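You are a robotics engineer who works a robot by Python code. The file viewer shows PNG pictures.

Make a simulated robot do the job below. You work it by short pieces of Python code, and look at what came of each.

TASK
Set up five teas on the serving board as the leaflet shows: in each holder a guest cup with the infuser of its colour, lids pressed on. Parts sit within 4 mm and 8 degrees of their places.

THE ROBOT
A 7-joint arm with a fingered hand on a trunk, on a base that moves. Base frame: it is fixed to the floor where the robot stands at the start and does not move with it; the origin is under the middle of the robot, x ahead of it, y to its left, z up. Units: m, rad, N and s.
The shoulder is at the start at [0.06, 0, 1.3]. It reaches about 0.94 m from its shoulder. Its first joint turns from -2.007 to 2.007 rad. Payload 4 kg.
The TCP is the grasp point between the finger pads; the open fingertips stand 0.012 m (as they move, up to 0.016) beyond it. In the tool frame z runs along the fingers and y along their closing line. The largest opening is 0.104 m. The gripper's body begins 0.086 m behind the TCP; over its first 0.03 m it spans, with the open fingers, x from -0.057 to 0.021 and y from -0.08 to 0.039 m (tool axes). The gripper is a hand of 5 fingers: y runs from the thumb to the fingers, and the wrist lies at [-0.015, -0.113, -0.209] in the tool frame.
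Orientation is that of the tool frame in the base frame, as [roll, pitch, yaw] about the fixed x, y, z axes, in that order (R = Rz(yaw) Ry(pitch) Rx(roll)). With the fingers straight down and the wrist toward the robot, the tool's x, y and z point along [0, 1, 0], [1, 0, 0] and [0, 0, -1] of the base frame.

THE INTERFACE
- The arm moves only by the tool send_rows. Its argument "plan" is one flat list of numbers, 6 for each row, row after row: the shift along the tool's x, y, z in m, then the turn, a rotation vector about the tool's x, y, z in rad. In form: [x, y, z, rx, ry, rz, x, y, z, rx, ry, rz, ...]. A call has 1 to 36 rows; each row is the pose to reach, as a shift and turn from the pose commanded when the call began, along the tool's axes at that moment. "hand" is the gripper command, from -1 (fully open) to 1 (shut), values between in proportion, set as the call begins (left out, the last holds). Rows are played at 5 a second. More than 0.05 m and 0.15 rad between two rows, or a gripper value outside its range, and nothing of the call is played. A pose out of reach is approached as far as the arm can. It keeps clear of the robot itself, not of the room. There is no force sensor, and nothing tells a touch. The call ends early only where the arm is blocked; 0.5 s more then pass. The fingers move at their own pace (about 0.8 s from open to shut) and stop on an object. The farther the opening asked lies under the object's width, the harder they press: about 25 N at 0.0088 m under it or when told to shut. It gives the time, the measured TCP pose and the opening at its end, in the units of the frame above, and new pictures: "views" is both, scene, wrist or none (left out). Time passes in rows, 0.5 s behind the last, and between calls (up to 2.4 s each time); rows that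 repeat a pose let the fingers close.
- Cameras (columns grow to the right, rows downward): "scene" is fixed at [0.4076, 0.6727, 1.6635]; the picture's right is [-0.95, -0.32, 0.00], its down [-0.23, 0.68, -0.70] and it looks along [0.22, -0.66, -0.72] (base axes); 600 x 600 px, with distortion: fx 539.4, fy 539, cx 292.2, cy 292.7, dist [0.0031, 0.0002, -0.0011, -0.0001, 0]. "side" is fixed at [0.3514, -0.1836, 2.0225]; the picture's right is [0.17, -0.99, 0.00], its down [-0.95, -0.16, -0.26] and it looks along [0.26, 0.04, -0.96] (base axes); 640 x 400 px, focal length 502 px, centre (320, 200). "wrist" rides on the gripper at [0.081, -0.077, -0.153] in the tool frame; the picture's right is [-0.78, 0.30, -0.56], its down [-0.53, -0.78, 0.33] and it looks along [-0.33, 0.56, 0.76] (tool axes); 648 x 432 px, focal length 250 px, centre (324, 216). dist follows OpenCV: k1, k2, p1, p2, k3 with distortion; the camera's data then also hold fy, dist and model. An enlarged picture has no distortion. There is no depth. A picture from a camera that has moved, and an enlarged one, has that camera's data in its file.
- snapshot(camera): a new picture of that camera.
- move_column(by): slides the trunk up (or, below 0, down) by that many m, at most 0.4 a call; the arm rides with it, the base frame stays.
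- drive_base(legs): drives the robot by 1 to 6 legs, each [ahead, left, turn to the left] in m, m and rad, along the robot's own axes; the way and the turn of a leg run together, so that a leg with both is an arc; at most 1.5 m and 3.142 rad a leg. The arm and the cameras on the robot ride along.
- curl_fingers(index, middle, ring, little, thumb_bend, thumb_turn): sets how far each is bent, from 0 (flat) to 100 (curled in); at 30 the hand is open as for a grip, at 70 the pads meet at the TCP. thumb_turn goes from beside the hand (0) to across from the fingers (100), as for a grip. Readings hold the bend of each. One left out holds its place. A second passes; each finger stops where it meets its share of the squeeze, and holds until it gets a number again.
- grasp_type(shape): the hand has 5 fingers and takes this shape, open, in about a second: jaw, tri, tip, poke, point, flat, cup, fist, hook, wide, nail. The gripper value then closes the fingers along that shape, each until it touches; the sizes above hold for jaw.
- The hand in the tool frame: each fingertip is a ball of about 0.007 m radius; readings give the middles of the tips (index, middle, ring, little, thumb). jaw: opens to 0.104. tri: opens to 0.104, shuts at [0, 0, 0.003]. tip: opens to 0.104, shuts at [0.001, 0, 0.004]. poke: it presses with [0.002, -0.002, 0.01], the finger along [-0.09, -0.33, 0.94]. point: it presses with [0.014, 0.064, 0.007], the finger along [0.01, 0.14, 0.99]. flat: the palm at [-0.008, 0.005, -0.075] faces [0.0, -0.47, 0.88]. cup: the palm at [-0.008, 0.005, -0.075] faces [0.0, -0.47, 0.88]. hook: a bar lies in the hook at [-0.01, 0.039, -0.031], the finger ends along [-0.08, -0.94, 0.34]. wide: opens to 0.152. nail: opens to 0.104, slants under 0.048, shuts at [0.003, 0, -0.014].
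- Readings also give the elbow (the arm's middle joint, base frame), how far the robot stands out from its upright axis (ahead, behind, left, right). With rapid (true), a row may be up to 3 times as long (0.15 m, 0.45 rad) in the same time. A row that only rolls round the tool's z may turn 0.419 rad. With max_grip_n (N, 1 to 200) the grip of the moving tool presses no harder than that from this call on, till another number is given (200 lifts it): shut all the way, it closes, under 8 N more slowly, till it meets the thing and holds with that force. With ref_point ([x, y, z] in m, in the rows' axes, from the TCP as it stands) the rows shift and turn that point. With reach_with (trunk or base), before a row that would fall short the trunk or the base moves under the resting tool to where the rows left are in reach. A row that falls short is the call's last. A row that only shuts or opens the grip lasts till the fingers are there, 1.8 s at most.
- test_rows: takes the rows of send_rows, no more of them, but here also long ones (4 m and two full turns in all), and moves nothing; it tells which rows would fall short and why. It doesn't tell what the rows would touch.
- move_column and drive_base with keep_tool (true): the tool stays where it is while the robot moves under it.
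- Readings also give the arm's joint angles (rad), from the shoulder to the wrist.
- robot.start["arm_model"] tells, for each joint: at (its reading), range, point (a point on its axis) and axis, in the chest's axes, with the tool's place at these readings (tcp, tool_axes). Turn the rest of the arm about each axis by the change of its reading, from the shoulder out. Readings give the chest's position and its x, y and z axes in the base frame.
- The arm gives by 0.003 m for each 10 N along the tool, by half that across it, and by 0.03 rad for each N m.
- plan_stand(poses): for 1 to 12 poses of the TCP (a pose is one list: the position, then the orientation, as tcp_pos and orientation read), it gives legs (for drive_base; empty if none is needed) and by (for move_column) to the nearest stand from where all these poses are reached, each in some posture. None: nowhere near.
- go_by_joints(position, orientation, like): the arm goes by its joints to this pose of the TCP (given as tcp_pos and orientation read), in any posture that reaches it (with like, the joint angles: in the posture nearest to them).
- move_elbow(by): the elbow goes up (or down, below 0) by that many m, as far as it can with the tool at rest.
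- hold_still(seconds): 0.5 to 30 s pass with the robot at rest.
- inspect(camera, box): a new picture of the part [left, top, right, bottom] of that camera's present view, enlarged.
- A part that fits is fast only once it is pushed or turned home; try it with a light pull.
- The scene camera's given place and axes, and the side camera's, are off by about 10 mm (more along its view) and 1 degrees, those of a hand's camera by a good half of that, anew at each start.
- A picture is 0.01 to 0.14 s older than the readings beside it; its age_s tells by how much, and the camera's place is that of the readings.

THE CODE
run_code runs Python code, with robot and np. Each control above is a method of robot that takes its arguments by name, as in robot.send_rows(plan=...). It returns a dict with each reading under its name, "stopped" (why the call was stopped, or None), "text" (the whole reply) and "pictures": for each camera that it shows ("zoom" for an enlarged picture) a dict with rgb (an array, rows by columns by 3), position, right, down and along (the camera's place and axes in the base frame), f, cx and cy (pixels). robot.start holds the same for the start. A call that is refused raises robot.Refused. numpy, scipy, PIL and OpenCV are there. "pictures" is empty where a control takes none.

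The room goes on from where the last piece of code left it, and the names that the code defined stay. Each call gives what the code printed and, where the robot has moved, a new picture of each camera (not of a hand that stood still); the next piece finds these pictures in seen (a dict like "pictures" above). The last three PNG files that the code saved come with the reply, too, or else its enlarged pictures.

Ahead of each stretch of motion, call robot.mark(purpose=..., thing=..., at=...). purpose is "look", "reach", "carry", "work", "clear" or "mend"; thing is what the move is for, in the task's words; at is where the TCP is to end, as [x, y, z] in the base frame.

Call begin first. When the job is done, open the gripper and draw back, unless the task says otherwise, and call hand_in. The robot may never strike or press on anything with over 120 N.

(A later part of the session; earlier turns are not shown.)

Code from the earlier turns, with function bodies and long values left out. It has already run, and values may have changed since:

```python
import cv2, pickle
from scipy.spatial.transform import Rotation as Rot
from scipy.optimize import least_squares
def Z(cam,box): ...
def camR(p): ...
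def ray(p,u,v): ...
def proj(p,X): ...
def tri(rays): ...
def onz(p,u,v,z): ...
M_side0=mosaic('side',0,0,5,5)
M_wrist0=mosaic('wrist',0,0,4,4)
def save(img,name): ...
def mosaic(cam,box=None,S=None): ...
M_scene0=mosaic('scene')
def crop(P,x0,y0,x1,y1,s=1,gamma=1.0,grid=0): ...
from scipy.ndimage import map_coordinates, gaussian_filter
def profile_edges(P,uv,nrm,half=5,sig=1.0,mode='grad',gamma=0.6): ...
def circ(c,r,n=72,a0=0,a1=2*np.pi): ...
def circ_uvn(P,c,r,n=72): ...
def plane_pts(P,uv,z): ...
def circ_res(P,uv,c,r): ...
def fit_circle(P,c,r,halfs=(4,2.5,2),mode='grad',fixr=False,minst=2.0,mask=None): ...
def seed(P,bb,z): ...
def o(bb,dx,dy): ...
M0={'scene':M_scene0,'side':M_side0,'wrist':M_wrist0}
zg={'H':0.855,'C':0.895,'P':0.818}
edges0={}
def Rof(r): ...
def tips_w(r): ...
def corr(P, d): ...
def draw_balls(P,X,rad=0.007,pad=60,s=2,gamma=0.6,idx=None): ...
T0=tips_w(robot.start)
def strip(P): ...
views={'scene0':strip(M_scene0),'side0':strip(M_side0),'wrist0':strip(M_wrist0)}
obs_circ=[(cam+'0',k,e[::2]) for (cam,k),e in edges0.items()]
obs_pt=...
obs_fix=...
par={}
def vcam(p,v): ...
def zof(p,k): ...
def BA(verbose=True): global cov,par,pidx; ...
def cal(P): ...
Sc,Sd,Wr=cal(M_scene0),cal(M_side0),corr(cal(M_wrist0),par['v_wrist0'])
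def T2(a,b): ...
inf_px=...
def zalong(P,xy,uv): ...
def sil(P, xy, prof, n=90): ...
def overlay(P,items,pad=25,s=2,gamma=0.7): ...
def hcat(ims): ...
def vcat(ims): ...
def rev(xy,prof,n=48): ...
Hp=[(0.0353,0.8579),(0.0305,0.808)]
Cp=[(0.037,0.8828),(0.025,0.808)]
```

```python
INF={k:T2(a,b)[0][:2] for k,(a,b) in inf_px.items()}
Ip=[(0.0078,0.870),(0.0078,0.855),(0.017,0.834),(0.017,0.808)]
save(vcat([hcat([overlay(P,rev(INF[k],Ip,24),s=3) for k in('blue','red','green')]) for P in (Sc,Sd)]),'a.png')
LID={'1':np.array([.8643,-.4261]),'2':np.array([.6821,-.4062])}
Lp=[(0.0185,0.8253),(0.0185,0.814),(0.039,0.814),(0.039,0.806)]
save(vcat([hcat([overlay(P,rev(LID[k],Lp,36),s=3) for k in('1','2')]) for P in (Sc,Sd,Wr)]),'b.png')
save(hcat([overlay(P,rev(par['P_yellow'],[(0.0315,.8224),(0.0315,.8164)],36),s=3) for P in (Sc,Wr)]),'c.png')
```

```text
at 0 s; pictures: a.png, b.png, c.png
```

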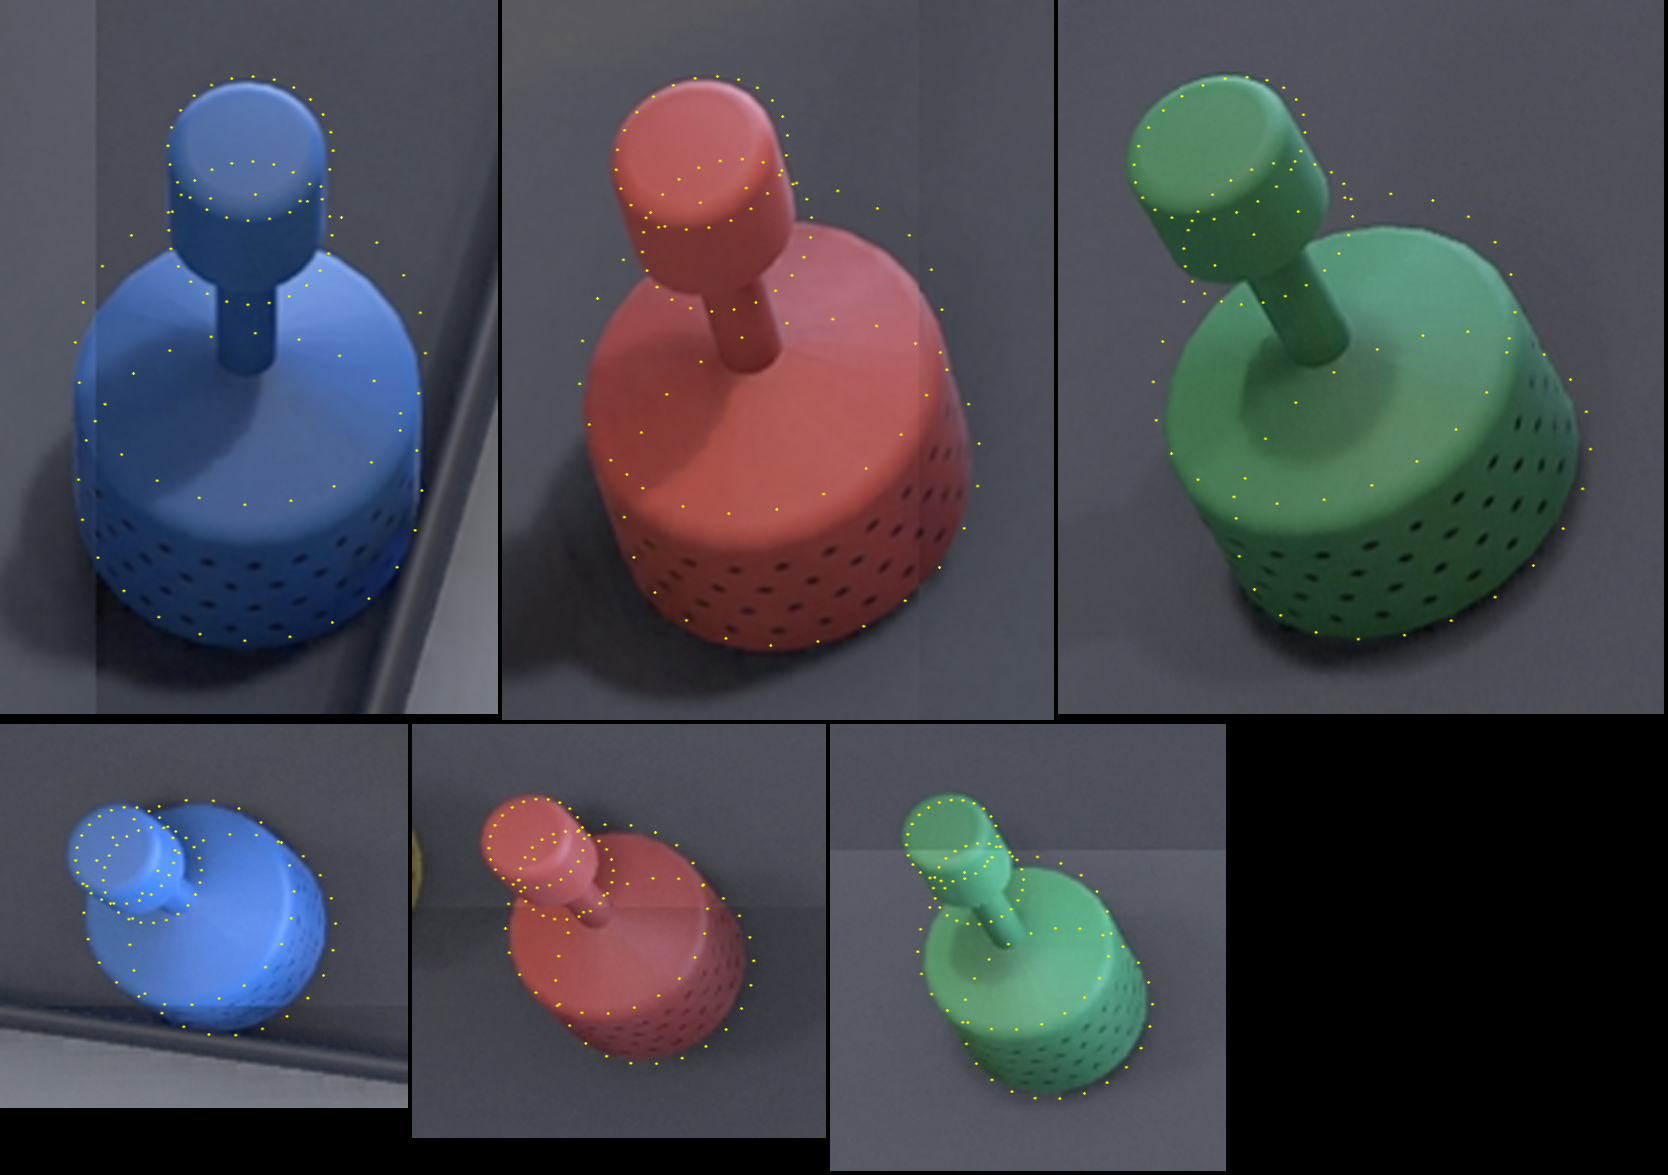

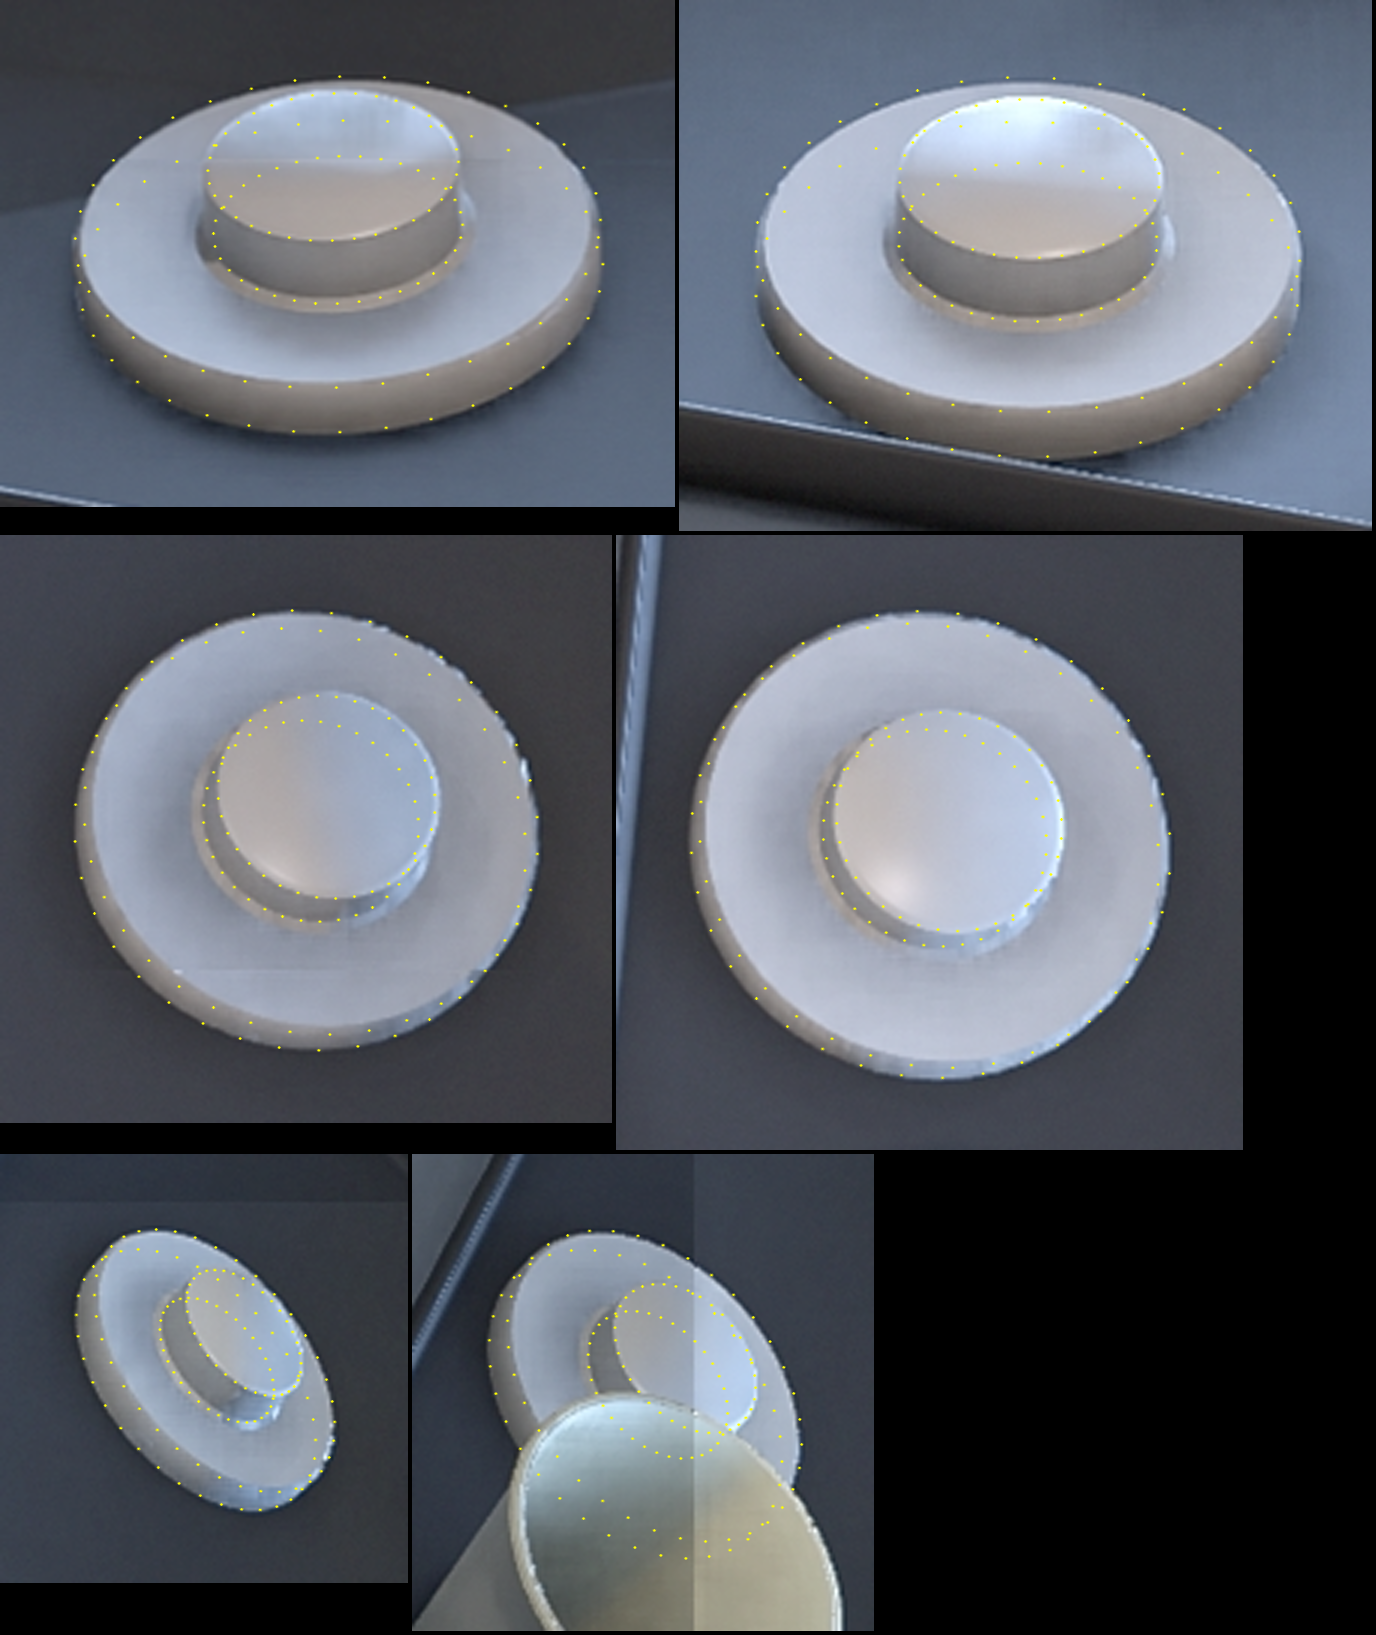

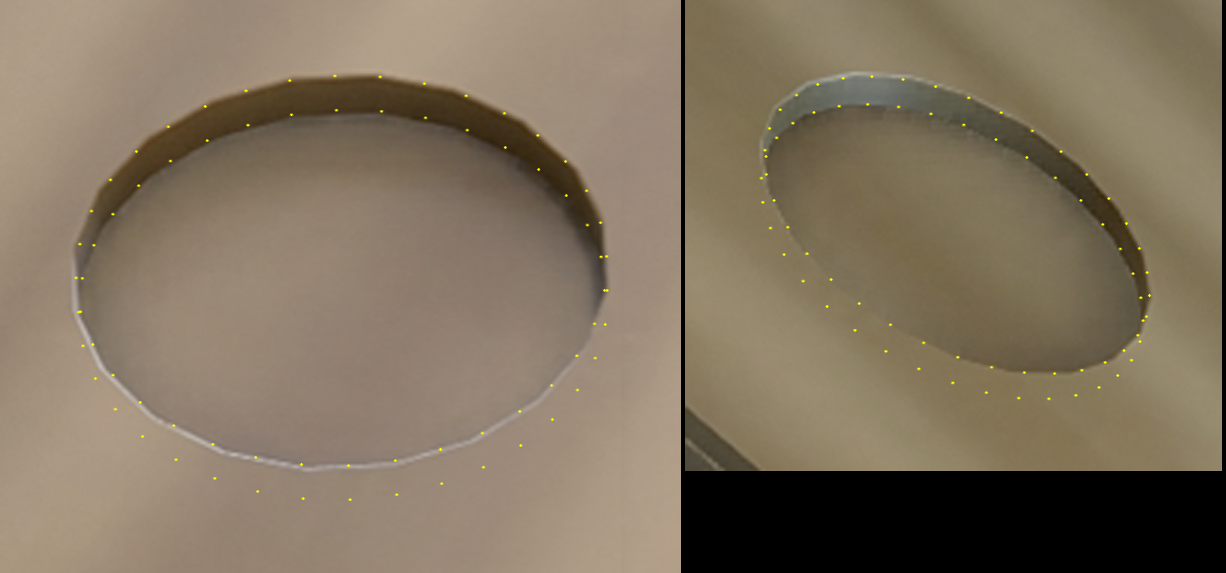

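```python
def handle_line(xy,ztop,ang,hp):
    a,b,R=hp[:3];rr=(b-a)/2
    pts=[(r,-a) for r in np.linspace(0.036,R-rr,6)]+[(R-rr+rr*np.sin(t),-(a+rr)+rr*np.cos(t)) for t in np.linspace(0,np.pi,12)[1:-1]]+[(r,-b) for r in np.linspace(R-rr,0.034,6)]
    pts=np.array(pts)
    return np.c_[xy[0]+pts[:,0]*np.cos(ang),xy[1]+pts[:,0]*np.sin(ang),ztop+pts[:,1]]
def sat_map(P,X,pad=40):
    uv=proj(P,X);x0,y0=np.maximum(uv.min(0)-pad,0).astype(int);x1,y1=(uv.max(0)+pad).astype(int)
    im=P['rgb'][y0:y1,x0:x1].astype(float)
    s=(im.max(2)-im.min(2))/(im.max(2)+8)
    return s,(x0,y0)
def handle_fit(Ps,xy,ztop,ang,hp,fit_shape=False,thr=0.33):
    from scipy.ndimage import distance_transform_edt as edt
    D=[]
    for P in Ps:
        s,org=sat_map(P,handle_line(xy,ztop,ang,hp),50);m=s>thr
        D.append((P,edt(m)-edt(~m),org))
    def f(x):
        h=x[1:] if fit_shape else hp;out=[]
        L=handle_line(xy,ztop,x[0],h)[3:-4]
        for P,d,org in D:
            uv=proj(P,L)-org-0.5;dep=(L-P['position'])@camR(P)[2];rp=0.0038/dep*P['f']
            out.append(np.maximum(rp+1-map_coordinates(d,[uv[:,1],uv[:,0]],order=1,mode='nearest'),0))
        return np.concatenate(out)
    s=least_squares(f,[ang,*hp] if fit_shape else [ang],x_scale=[.02,1e-3,1e-3,1e-3] if fit_shape else [.02],diff_step=1e-3)
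    return s.x,s.cost
tipuv={'yellow':(928,952),'red':(850,549),'purple':(992,560),'green':(1120,783),'blue':(668,1078)}
HA={};ims=[];ims2=[]
for k in tipuv:
    q=onz(Sd,*tipuv[k],0.840);d=q[:2]-par['H_'+k];a=np.arctan2(d[1],d[0])
    x,c=handle_fit([Sc,Sd],par['H_'+k],par['z_H'][0],a,[0.008,0.030,0.062],True)
    print(k,np.degrees(a),np.linalg.norm(d),np.degrees(x[0]),x[1:],c);HA[k]=x[0]
    L=handle_line(par['H_'+k],par['z_H'][0],x[0],x[1:]);ims.append(overlay(Sc,[L],s=2));ims2.append(overlay(Sd,[L],s=2))
save(vcat([hcat(ims),hcat(ims2)]),'a.png')
# lids: knob top circles in the side camera
for k,uv in {'1':(2229,742),'2':(2155,1078),'3':(2657,672),'4':(2671,915),'5':(2610,1163)}.items():
    c=onz(Sd,*uv,0.8253);c2,r2,e,med=fit_circle(Sd,c,0.0187,halfs=(3,2),minst=1.0);LID[k]=c2[:2];print('lid',k,c,c2,r2,len(e),med)
bd=par['P_blue']-par['P_green'];print('board',np.degrees(np.arctan2(bd[1],bd[0]))+90, np.linalg.norm(bd))
```

```text
yellow 65.98703686226283 0.06128985511286149 65.73186858327128 [0.0066 0.0365 0.0612] 60.27309401310086
red -39.54786255935274 0.06043689892650633 -38.43151651274249 [0.0109 0.0337 0.062 ] 200.14558549176857
purple 113.60030627373438 0.0599168713791419 116.27634299225963 [0.0052 0.0332 0.0614] 55.674242485376354
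green -91.82754980732754 0.06025263411676796 -89.02825260888112 [0.008  0.0291 0.0616] 211.05310632401523
blue -127.72516621624287 0.06136280288271268 -129.2166165281622 [0.0018 0.0351 0.0627] 224.79329261147612
lid 1 [ 0.8644 -0.4262  0.8253] [ 0.8648 -0.4266  0.8253] 0.018956817341060417 71 0.201793101760572
lid 2 [ 0.6818 -0.4062  0.8253] [ 0.6821 -0.4063  0.8253] 0.018970984687544518 70 0.036235914153516034
lid 3 [ 0.9375 -0.6408  0.8253] [ 0.9378 -0.6407  0.8253] 0.018788153169778207 72 0.2369866666682865
lid 4 [ 0.8064 -0.6538  0.8253] [ 0.8062 -0.6539  0.8253] 0.018799503626927325 72 0.015682855554459064
lid 5 [ 0.674  -0.63    0.8253] [ 0.6737 -0.6298  0.8253] 0.018874681160425313 69 0.22632206803672736
board 173.22201802129155 0.23927413273641224
at 0 s; pictures: a.png
```

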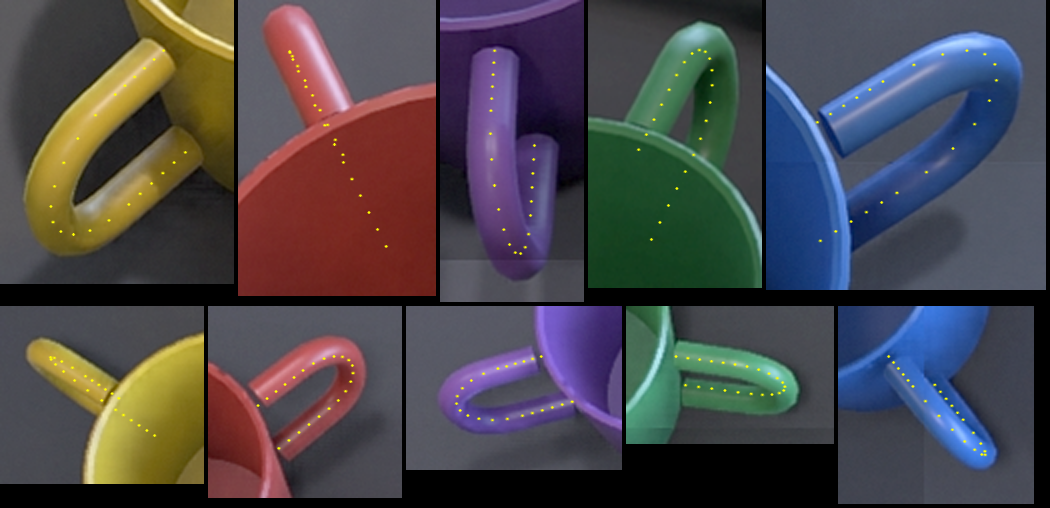

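```python
save(crop(M_side0,2300,100,3200,1700,s=0.7,gamma=0.6,grid=100),'a.png')
save(crop(M_scene0,900,500,2700,1700,s=0.7,gamma=0.6,grid=100),'b.png')
save(crop(M_scene0,1400,1400,3600,3600,s=0.5,gamma=0.6,grid=200),'c.png')
for n,uv in dict(tabFL=(395,1178),tabFR=(2560,1500)).items(): print(n,onz(Sd,*uv,0.805))
print('leaflet',T2((848,2016),(1277,521)),T2((1297,1297),(2058,621)),T2((868,694),(2193,67)))
```

```text
tabFL [0.4995 0.4495 0.805 ]
tabFR [ 0.5102 -0.6222  0.805 ]
leaflet (array([0.9183, 0.0838, 0.8069]), [np.float64(0.0006599405751031337), np.float64(0.0006599405751032842)]) (array([ 0.9262, -0.3345,  0.807 ]), [np.float64(0.00010052545335570765), np.float64(0.0001005254533556999)]) (array([ 1.0755, -0.3333,  1.0667]), [np.float64(0.0021490375460081566), np.float64(0.0021490375460079384)])
at 0 s; pictures: a.png, b.png, c.png
```

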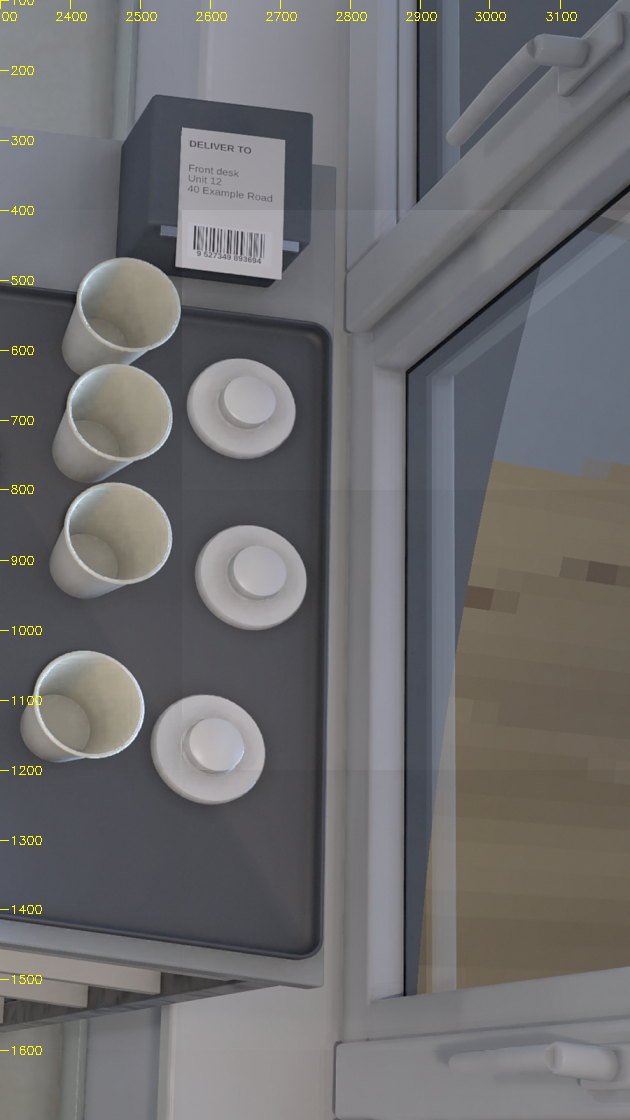

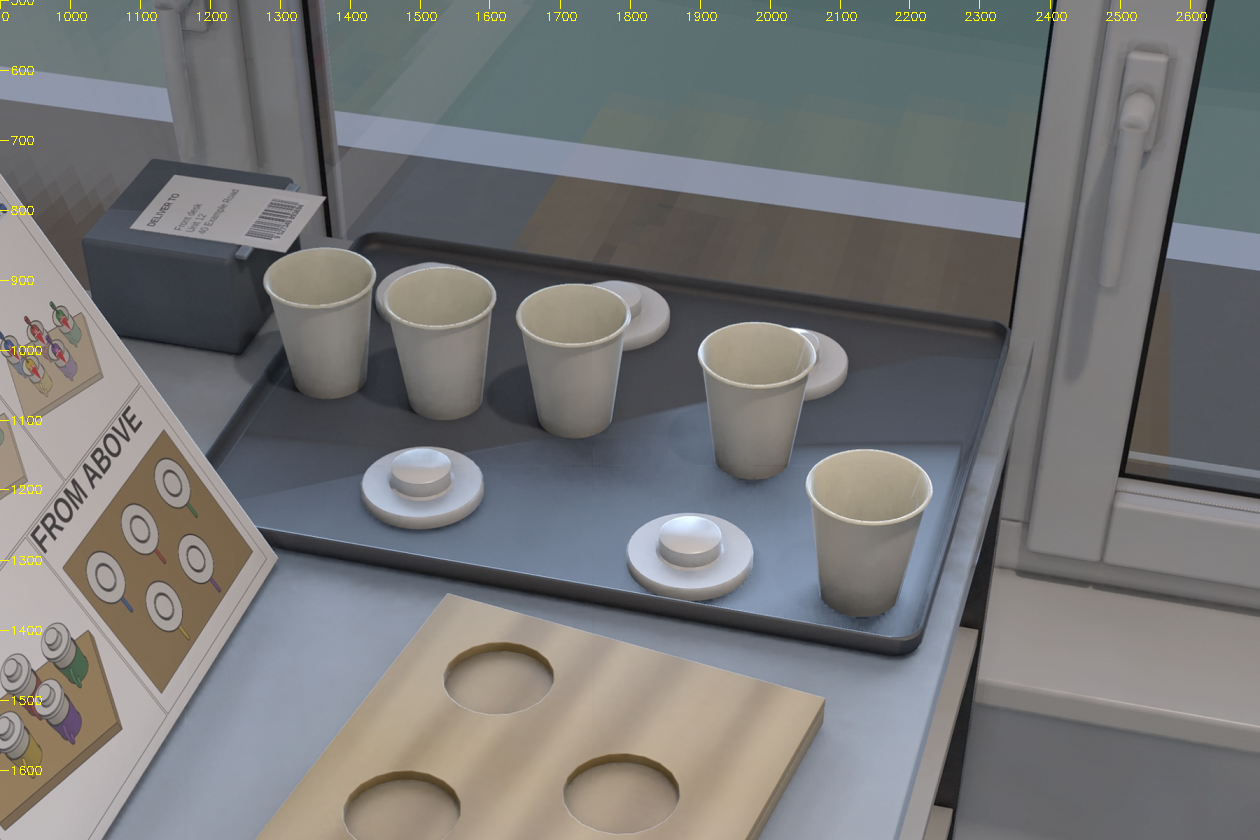

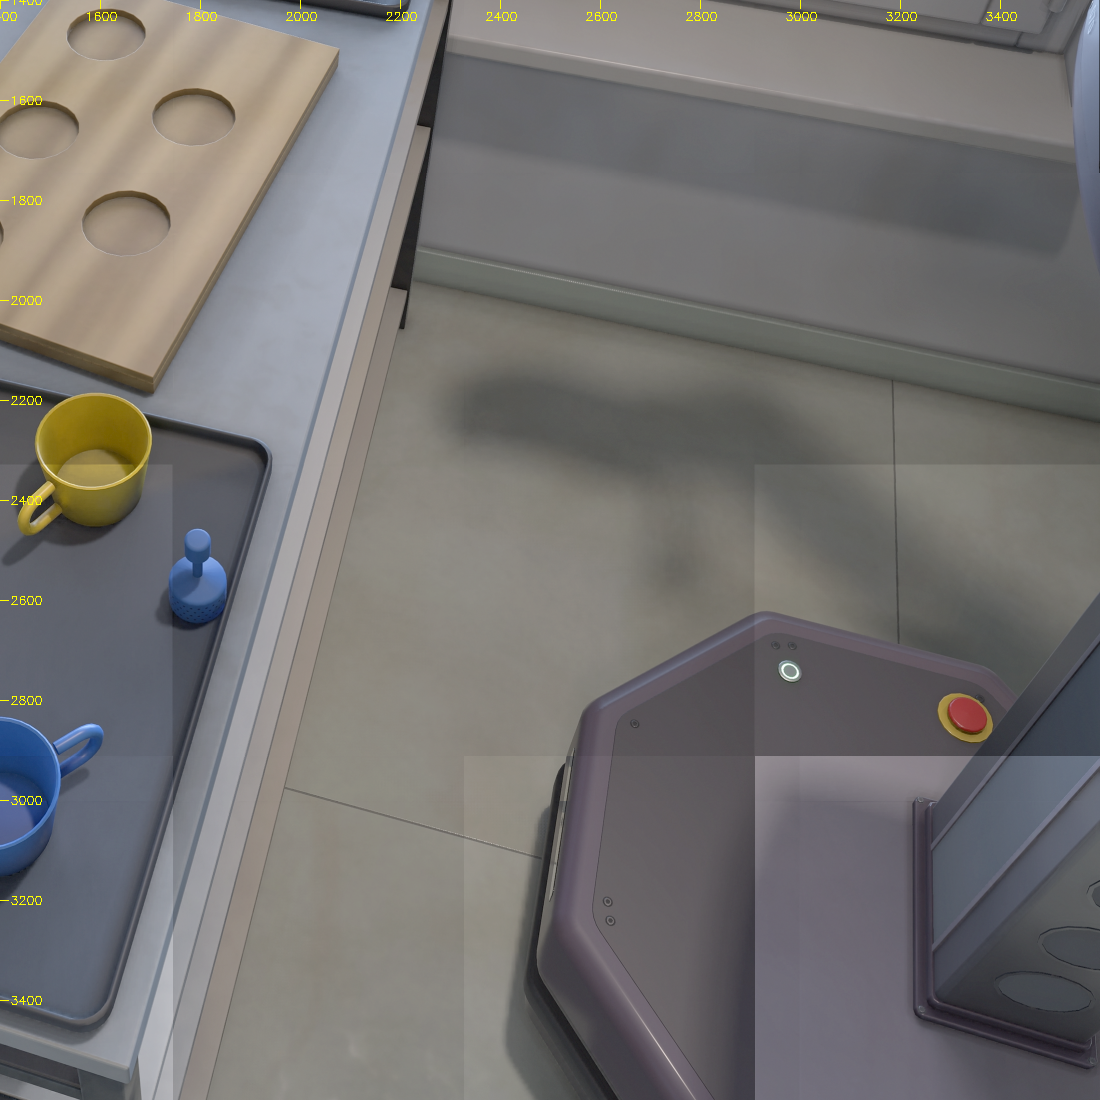

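```python
print('sash corner',T2((2372,1285),(2778,1590)))
print('handle low',T2((2483,903),(2945,1618)))
print('label',T2((1364,781),(2702,498)),T2((1310,858),(2550,480)))
print('table corner R',T2((2375,985),(2762,1512)))
print('table corner L',T2((1660,3540),(395,1178)))
print('floor skirting',onz(Sc,2600,2025,0),onz(Sc,3400,2205,0),'leg',onz(Sc,2205,2055,0))
AM=robot.start['arm_model']
Jat=np.array(AM['at']);Jr=np.array(AM['range']);Jp=np.array(AM['point']);Ja=np.array(AM['axis']);Ja/=np.linalg.norm(Ja,axis=1)[:,None]
def fk(q,full=False):
    R=np.eye(3);t=np.zeros(3);pts=[];axs=[]
    for i in range(7):
        pts.append(R@Jp[i]+t);axs.append(R@Ja[i])
        Ri=Rot.from_rotvec(Ja[i]*(q[i]-Jat[i])).as_matrix()
        t=R@(Jp[i]-Ri@Jp[i])+t;R=R@Ri
    p=R@np.array(AM['tcp'])+t;Rt=R@np.array(AM['tool_axes']).T
    return (p,Rt,np.array(pts),np.array(axs)) if full else (p,Rt)
def Rpsi(psi): return Rot.from_euler('xyz',[np.pi,0,np.radians(psi)+np.pi/2]).as_matrix()
def ik(p,R,base,q0=None,w=0.02):
    # base=(x,y,chest z,heading)
    Rb=Rot.from_euler('z',base[3] if len(base)>3 else 0).as_matrix()
    pl=Rb.T@(np.array(p)-np.array(base[:3]));Rl=Rb.T@R
    q0=np.array([0,1.1,0,1.4,0,0,0]) if q0 is None else np.array(q0)
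    def f(q):
        a,b=fk(q);return np.r_[(a-pl)*10,Rot.from_matrix(b@Rl.T).as_rotvec()*2,w*(q-q0)*np.array([.3,.3,1,.3,.3,.3,.3])]
    s=least_squares(f,np.clip(q0,Jr[:,0]+.02,Jr[:,1]-.02),bounds=(Jr[:,0]+.01,Jr[:,1]-.01))
    return s.x,np.linalg.norm(s.fun[:6])/10
print(fk(Jat,True)[2], fk(np.zeros(7),True))
```

```text
sash corner (array([ 0.5129, -0.8494,  0.5267]), [np.float64(0.0023130572064604307), np.float64(0.002313057206460672)])
handle low (array([ 0.4834, -0.8059,  0.8032]), [np.float64(0.0004679927769945864), np.float64(0.00046799277699463934)])
label (array([ 1.0116, -0.6398,  0.8758]), [np.float64(0.00015630668478953082), np.float64(0.00015630668478961183)]) (array([ 1.0079, -0.5628,  0.878 ]), [np.float64(0.0003359549511679073), np.float64(0.0003359549511678611)])
table corner R (array([ 0.5213, -0.7197,  0.8009]), [np.float64(0.0010332010905767777), np.float64(0.0010332010905768389)])
table corner L (array([0.4993, 0.4535, 0.7972]), [np.float64(0.0011209820085356383), np.float64(0.001120982008535578)])
floor skirting [ 0.2823 -0.7997  0.    ] [-0.2175 -0.7978  0.    ] leg [ 0.5279 -0.6985  0.    ]
[[ 0.0598  0.0009 -0.0999]
 [ 0.0598  0.0009  0.0001]
 [ 0.0446 -0.0534  0.0887]
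 [ 0.009  -0.1801  0.2953]
 [ 0.0559 -0.2417  0.2143]
 [ 0.1554 -0.3724  0.0421]
 [ 0.1976 -0.3724 -0.0138]] (array([0.0949, 0.0167, 0.9355]), array([[ 0.    , -0.7987,  0.6017],
       [ 1.    ,  0.0004,  0.0005],
       [-0.0007,  0.6017,  0.7987]]), array([[ 0.0598,  0.0009, -0.0999],
       [ 0.0599,  0.001 ,  0.0001],
       [ 0.0598,  0.0011,  0.1051],
       [ 0.0597,  0.0012,  0.3501],
       [ 0.0596,  0.0014,  0.4621],
       [ 0.0596,  0.0015,  0.7001],
       [ 0.0596,  0.0015,  0.7702]]), array([[ 0.0001, -0.0007, -1.    ],
       [ 0.0001,  1.    , -0.0007],
       [-0.0001,  0.0007,  1.    ],
       [ 0.    ,  1.    , -0.0007],
       [-0.    ,  0.0007,  1.    ],
       [ 0.    ,  1.    , -0.0006],
       [-0.0002,  0.0007,  1.    ]]))
at 0 s; pictures: none, as the robot has not moved
```

```python
A=(0.18,0.03,1.2);B=(0.185,-0.35,1.2)
def chk(n,xy,z,psi,base):
    q,e=ik([*xy,z],Rpsi(psi),base);pts=fk(q,True)[2]+np.array(base[:3])
    print(f'{n:10s} psi {psi:6.0f} err {e:.4f} d {np.linalg.norm(pts[5]-pts[1]):.3f} q',np.round(q,2),'elbow',np.round(pts[3],2))
tgt=173.2
PL={'yellow':52,'purple':45,'green':-45,'red':-55,'blue':-45}
for k,pp in PL.items():
    rot=(tgt-np.degrees(HA[k])+180)%360-180
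    chk('H'+k,par['H_'+k],0.846,pp-rot,A);chk(' P'+k,par['P_'+k],0.856,pp,A)
for k in INF: chk('I'+k,INF[k],0.866,20,A)
for k in '12345': chk('C'+k,par['C_'+k],0.87,-45,B);chk('L'+k,LID[k],0.825,-25,B)
for k in PL: chk(' P'+k,par['P_'+k],0.9,-25,B)
```

```text
Hyellow    psi    -55 err 0.0000 d 0.393 q [-0.86  1.01 -0.32  1.95 -0.99  0.45  2.61] elbow [0.43 0.26 1.39]
 Pyellow   psi     52 err 0.0000 d 0.440 q [ 0.68  1.02  0.26  1.78  1.01  0.5  -2.4 ] elbow [ 0.47 -0.16  1.38]
Hpurple    psi    -12 err 0.0000 d 0.566 q [-0.49  1.24 -0.38  1.26 -0.18  0.14  0.83] elbow [0.53 0.19 1.31]
 Ppurple   psi     45 err 0.0000 d 0.479 q [ 0.59  1.05 -0.16  1.64 -1.92 -0.84  0.66] elbow [ 0.49 -0.14  1.38]
Hgreen     psi     53 err 0.0000 d 0.480 q [ 0.34  1.2   0.63  1.63 -0.26  0.06 -0.85] elbow [ 0.55 -0.08  1.33]
 Pgreen    psi    -45 err 0.0000 d 0.490 q [ 0.29  1.07 -0.24  1.59  0.48 -0.12 -0.05] elbow [ 0.53 -0.06  1.37]
Hred       psi     93 err 0.0000 d 0.635 q [-0.24  1.37  0.17  0.87  0.63  0.87 -1.78] elbow [0.57 0.11 1.27]
 Pred      psi    -55 err 0.0000 d 0.475 q [-0.3   1.17 -0.63  1.65  0.25  0.06  0.84] elbow [0.55 0.13 1.34]
Hblue      psi     13 err 0.0000 d 0.413 q [-0.87  0.99 -0.02  1.88  0.95 -0.44 -0.36] elbow [0.43 0.25 1.39]
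 Pblue     psi    -45 err 0.0000 d 0.470 q [-0.55  1.18 -0.65  1.67  0.19  0.08  0.95] elbow [0.52 0.2  1.33]
Iblue      psi     20 err 0.0000 d 0.262 q [-0.51  0.88  0.03  2.37  0.18 -0.76 -0.  ] elbow [0.48 0.16 1.42]
Ired       psi     20 err 0.0000 d 0.447 q [-0.57  0.98 -0.06  1.76  0.32 -0.24 -0.14] elbow [0.48 0.19 1.4 ]
Iyellow    psi     20 err 0.0000 d 0.483 q [-0.76  1.03 -0.18  1.62  0.5  -0.13 -0.15] elbow [0.46 0.24 1.38]
Ipurple    psi     20 err 0.0000 d 0.580 q [-0.76  1.21 -0.22  1.19 -0.2   0.15  0.58] elbow [0.48 0.26 1.32]
Igreen     psi     20 err 0.0000 d 0.638 q [-0.39  1.34 -0.01  0.85 -0.06  0.31  0.09] elbow [0.56 0.16 1.28]
C1         psi    -45 err 0.0000 d 0.655 q [ 0.13  1.4  -0.13  0.72 -0.5   0.56  1.03] elbow [ 0.59 -0.39  1.26]
L1         psi    -25 err 0.0000 d 0.539 q [-0.14  1.23 -0.33  1.39  0.35 -0.02  0.19] elbow [ 0.57 -0.3   1.32]
C2         psi    -45 err 0.0000 d 0.574 q [ 0.02  1.2  -0.31  1.22 -0.47  0.27  1.16] elbow [ 0.57 -0.35  1.33]
L2         psi    -25 err 0.0000 d 0.368 q [ 0.03  1.02 -0.04  2.03  0.38 -0.55  0.  ] elbow [ 0.54 -0.36  1.38]
C3         psi    -45 err 0.0000 d 0.490 q [-0.11  1.1  -0.49  1.59  0.36  0.    0.4 ] elbow [ 0.56 -0.32  1.36]
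L3         psi    -25 err 0.0000 d 0.659 q [ 0.41  1.48 -0.02  0.69 -0.    0.33  0.04] elbow [ 0.56 -0.49  1.23]
C4         psi    -45 err 0.0000 d 0.373 q [ 0.21  0.9  -0.1   2.02  0.62 -0.41 -0.12] elbow [ 0.51 -0.41  1.42]
L4         psi    -25 err 0.0000 d 0.552 q [ 0.6   1.22  0.1   1.32 -0.13 -0.04 -0.03] elbow [ 0.52 -0.54  1.32]
C5         psi    -45 err 0.0000 d 0.269 q [-0.09  0.86 -0.04  2.35  0.75 -0.67  0.12] elbow [ 0.51 -0.32  1.43]
L5         psi    -25 err 0.0000 d 0.436 q [ 0.67  1.06  0.02  1.8  -0.35 -0.37  0.13] elbow [ 0.48 -0.54  1.37]
 Pyellow   psi    -25 err 0.0000 d 0.462 q [-0.93  0.93 -0.18  1.7  -1.02  0.56  2.17] elbow [ 0.41 -0.12  1.41]
 Ppurple   psi    -25 err 0.0000 d 0.377 q [-0.55  0.81  0.05  2.    1.48 -0.57 -0.56] elbow [ 0.46 -0.22  1.44]
 Pgreen    psi    -25 err 0.0000 d 0.429 q [-0.83  1.02 -0.65  1.82  0.37  0.02  0.63] elbow [ 0.44 -0.13  1.38]
 Pred      psi    -25 err 0.0000 d 0.492 q [-0.72  0.98 -0.23  1.58 -0.99  0.43  1.94] elbow [ 0.46 -0.16  1.39]
 Pblue     psi    -25 err 0.0000 d 0.572 q [-0.81  1.12 -0.16  1.23 -0.76  0.69  1.77] elbow [ 0.46 -0.12  1.35]
at 0 s; pictures: none, as the robot has not moved
```

```python
LOG=[]
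def psi_of(R): return np.degrees(np.arctan2(R[1,1],R[0,1]))
def show(r,tips=False):
    global last
    last=r
    R=Rof(r);tilt=np.degrees(R[:2,2])
    s=f"t {r['time_s']:.1f} tcp {np.array(r['tcp_pos'])} psi {psi_of(R):.2f} tilt {np.round(tilt,2)} open {r['opening']} stopped {r['stopped']}"
    if 'cmd' in globals(): s+=f" err_mm {np.round((np.array(r['tcp_pos'])-cmd[0])*1000,1)}"
    print(s);print('   q',r['joint angles'],'base',r['robot x, y, heading'],'chest',r['chest position'])
    if tips: print('   bend',r['bend'],'tips',r['fingertips'])
    LOG.append(({k:v for k,v in r.items() if k!='pictures'},globals().get('cmd')))
robot.mark(purpose='reach',thing='yellow holder',at=[0.622,0.147,0.846])
r=robot.drive_base(legs=[[0.18,0.03,0]]);show(r)
r=robot.move_column(by=-0.10);show(r)
r=robot.grasp_type(shape='tri');show(r,True);print(r['text'])
```

```text
t 1.9 tcp [ 0.4475 -0.3303  1.132 ] psi 0.01 tilt [-0.03  0.06] open 0.1037 stopped None
   q [1.843, 0.569, 0.639, 1.967, 0.546, 0.592, -1.754] base [0.1767, 0.0286, -0.001] chest [0.1782, 0.029, 1.3002]
t 3.6 tcp [ 0.4483 -0.3295  1.0331] psi 0.01 tilt [-0.03  0.06] open 0.1037 stopped None
   q [1.845, 0.565, 0.642, 1.969, 0.546, 0.593, -1.751] base [0.1769, 0.0286, -0.001] chest [0.1785, 0.0293, 1.1998]
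t 4.5 tcp [ 0.4471 -0.3289  1.0314] psi 0.01 tilt [-0.03  0.06] open 0.1019 stopped None
   q [1.845, 0.567, 0.641, 1.969, 0.546, 0.592, -1.752] base [0.1769, 0.0286, -0.001] chest [0.1784, 0.0291, 1.2001]
   bend [31.0, 30.0, 92.0, 92.0, 30.0, 97.0] tips [[0.0083, 0.0584, 0.0031], [-0.0091, 0.0603, 0.0047], [-0.0249, -0.0083, -0.0502], [-0.036, -0.0086, -0.055], [0.0002, -0.0588, 0.0016]]
time_s: 4.5
tcp_pos: [0.4471, -0.3289, 1.0314]
orientation: [-3.141, -0.001, 1.571]
opening: 0.1019
shape: tri
bend: [31.0, 30.0, 92.0, 92.0, 30.0, 97.0]
fingertips: [[0.0083, 0.0584, 0.0031], [-0.0091, 0.0603, 0.0047], [-0.0249, -0.0083, -0.0502], [-0.036, -0.0086, -0.055], [0.0002, -0.0588, 0.0016]]
joint angles: [1.845, 0.567, 0.641, 1.969, 0.546, 0.592, -1.752]
elbow: [0.1858, -0.1531, 1.4949]
trunk travel left (down, up): [-0.78, 0.21]
robot x, y, heading: [0.1769, 0.0286, -0.001]
stands out: [0.346, 0.276, 0.276, 0.427]
chest position: [0.1784, 0.0291, 1.2001]
chest axes: [[1.0, -0.0015, -0.0001], [0.0015, 1.0, 0.0007], [0.0001, -0.0007, 1.0]]
at 5 s; pictures: scene, wrist, side
```

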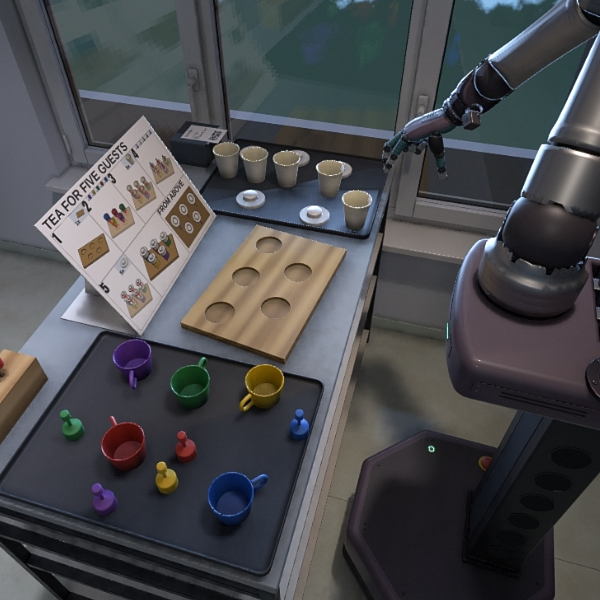

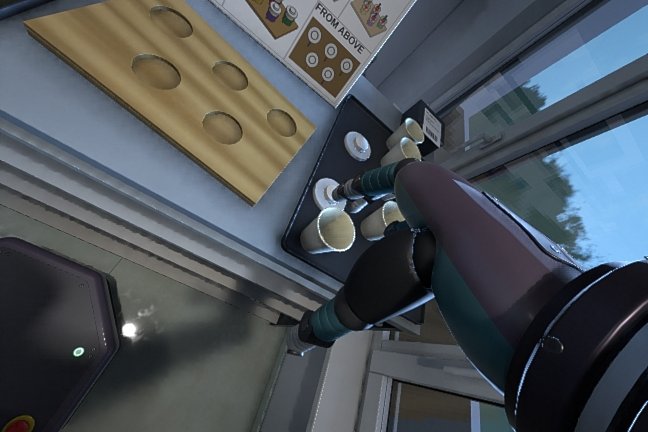

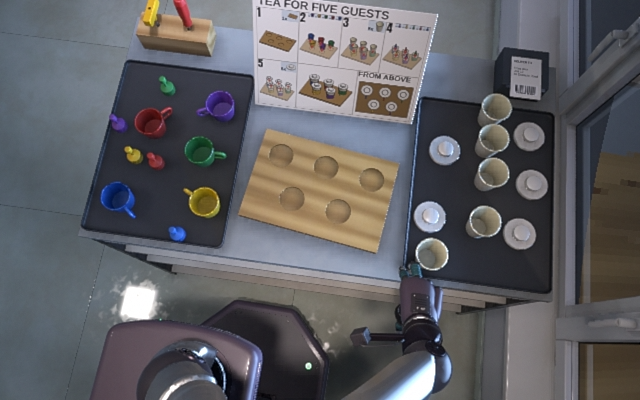

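```python
def coarse(P,c,r,rng=14,mode='grad',mask=None):
    uv,nr=circ_uvn(P,c,r,90)
    H,W=P['rgb'].shape[:2]
    ok=(uv[:,0]>rng+6)&(uv[:,1]>rng+6)&(uv[:,0]<W-rng-6)&(uv[:,1]<H-rng-6)
    if mask is not None: ok&=mask(uv)
    if ok.sum()<25: return None
    uv,nr=uv[ok],nr[ok]
    x0,y0=(uv.min(0)-rng-5).astype(int);x1,y1=(uv.max(0)+rng+6).astype(int)
    im=255*(P['rgb'][y0:y1,x0:x1]/255.)**0.6
    im=cv2.GaussianBlur(im,(0,0),1.2);gy,gx=np.gradient(im,axis=(0,1))
    best=(-1,0,0);ii=(uv[:,1]-y0).astype(int);jj=(uv[:,0]-x0).astype(int)
    for dy in range(-rng,rng+1):
        for dx in range(-rng,rng+1):
            g=gx[ii+dy,jj+dx]*nr[:,:1]+gy[ii+dy,jj+dx]*nr[:,1:]
            s=np.linalg.norm(g,axis=1) if mode=='grad' else np.maximum(-g.sum(1)/1.73,0)
            s=np.sqrt(np.minimum(s,15)).mean()
            if s>best[0]: best=(s,dx,dy)
    u=proj(P,c)[0]+best[1:]
    return onz(P,u[0],u[1],c[2])
def handmask_px(P):
    # region of the wrist picture that the hand never covers (in 648x432 coordinates)
    S=P['f']/249.83
    poly=np.array([[395,158],[420,158],[520,222],[590,268],[648,255],[648,432],[520,432],[470,355],[430,305],[340,335],[300,362],[282,345],[300,308],[340,280],[360,245],[395,225],[345,220],[328,195],[340,178]],np.float32)
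    def m(uv):
        q=(uv-[P['cx'],P['cy']])/S+[324,216]
        return np.array([cv2.pointPolygonTest(poly,(float(a),float(b)),False)<0 for a,b in q])
    return m
VIMG={}
def addview(name,M,keys,mask=None,rng=12,minn=30):
    global obs_circ
    views[name]=strip(M);VIMG[name]=M
    obs_circ=[o_ for o_ in obs_circ if o_[0]!=name]
    P=cal(M);vis=M['rgb'].copy()
    if mask is None and M['cam']=='wrist': mask=handmask_px(M)
    for k in keys:
        t=k.split('_')[0];c=np.array([*par[k],zof(par,k)]);r=par['r_'+t][0];mode='grad' if t=='P' else 'fall'
        if ((c-P['position'])@camR(P)[2])<0.06: continue
        c1=coarse(P,c,r,rng,mode,mask)
        if c1 is None: continue
        try: c2,r2,e,med=fit_circle(P,c1,r,halfs=(4,2.5),mode=mode,mask=mask,minst=1.5)
        except Exception as ex: print(k,ex);continue
        good=len(e)>=minn and med<0.8 and abs(r2-r)<0.0015
        print(name,k,'d_mm',np.round((c2-c)[:2]*1000,1),'r',round(r2,4),len(e),round(med,2),'' if good else 'REJ')
        if good: obs_circ.append((name,k,e[::2]))
        for q in e: cv2.circle(vis,(int(q[0]),int(q[1])),3,(0,255,0) if good else (255,0,0),-1)
    return vis
PK=['P_'+k for k in PL];HK=['H_'+k for k in PL];CK=['C_'+k for k in '12345']
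M=mosaic('wrist');vis=addview('wrist1',M,PK+CK,rng=20)
save(cv2.resize(vis,None,fx=.5,fy=.5,interpolation=cv2.INTER_AREA),'a.png')
BA()
```

```text
wrist1 P_yellow d_mm [1. 3.] r 0.0317 72 0.25 
wrist1 P_purple d_mm [1.1 2.4] r 0.0316 72 0.24 
wrist1 P_green d_mm [1.6 2.2] r 0.0316 72 0.19 
wrist1 P_red d_mm [1.7 2.8] r 0.0316 69 0.25 
wrist1 P_blue d_mm [1.6 3.4] r 0.0317 67 0.24 
wrist1 C_1 d_mm [3.8 1. ] r 0.0375 71 0.29 
wrist1 C_2 d_mm [2.8 0.7] r 0.0378 43 0.25 
wrist1 C_5 d_mm [1.1 1.4] r 0.0371 48 0.26 
cost 126.3069941246684 1655
cam_scene [ 0.0134 -0.0008 -0.0063  0.0008  0.0047  0.0175] +- [0.0039 0.0018 0.0039 0.0007 0.0026 0.0026]
cam_side [ 0.0015  0.0028 -0.0066  0.0048 -0.001   0.0083] +- [0.0014 0.0018 0.003  0.0012 0.0014 0.0035]
cam_wrist [ 0.0013  0.0034  0.0009 -0.0057 -0.0149 -0.0047] +- [0.0006 0.0008 0.001  0.0025 0.0019 0.003 ]
H_purple [0.8796 0.1644] +- [0.0029 0.0028]
H_green [0.7477 0.1879] +- [0.0027 0.0025]
H_yellow [0.6192 0.1468] +- [0.0023 0.0021]
H_red [0.8031 0.3313] +- [0.0032 0.0031]
H_blue [0.5984 0.3617] +- [0.0029 0.0028]
C_1 [ 0.969  -0.5276] +- [0.0026 0.0025]
C_2 [ 0.8853 -0.5271] +- [0.0023 0.0022]
C_3 [ 0.796  -0.5321] +- [0.002  0.0019]
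C_4 [ 0.6722 -0.5211] +- [0.0016 0.0015]
C_5 [ 0.5749 -0.4059] +- [0.0012 0.0011]
P_green [ 0.7504 -0.2485] +- [0.0018 0.0017]
P_red [ 0.764  -0.1299] +- [0.002  0.0018]
P_blue [ 0.7777 -0.0113] +- [0.0022 0.0021]
P_purple [ 0.6554 -0.1775] +- [0.0016 0.0014]
P_yellow [ 0.6691 -0.059 ] +- [0.0018 0.0017]
z_H [0.8586] +- [0.0014]
z_C [0.8834] +- [0.0013]
z_P [0.8231] +- [0.0015]
r_H [0.0353] +- [0.0001]
r_C [0.0369] +- [0.0001]
r_P [0.0314] +- [0.0001]
B_BL [0.8455 0.0388] +- [0.0026 0.0024]
B_BR [ 0.8042 -0.3119] +- [0.002  0.0019]
B_FR [ 0.5678 -0.2853] +- [0.0012 0.0011]
B_FL [0.6083 0.0658] +- [0.002  0.0019]
v_wrist0 [-0.0001 -0.0001 -0.0003  0.0009 -0.0009 -0.0005] +- [0.0005 0.0005 0.0006 0.0015 0.0015 0.0014]
v_wrist1 [ 0.0001  0.0002  0.0004 -0.0014  0.      0.0001] +- [0.0005 0.0005 0.0006 0.0015 0.0015 0.0014]
  big ('scene0', 'H_green') [ 0.4 -0.9 -1.1 -1.3 -1.3 -1.4]
  big ('wrist0', 'B_FR') [ 1.4 -1.8]
  big ('wrist', 'prior') [ 0.3  0.8  0.1 -0.8 -2.1 -0.7]
at 5 s; pictures: a.png
```

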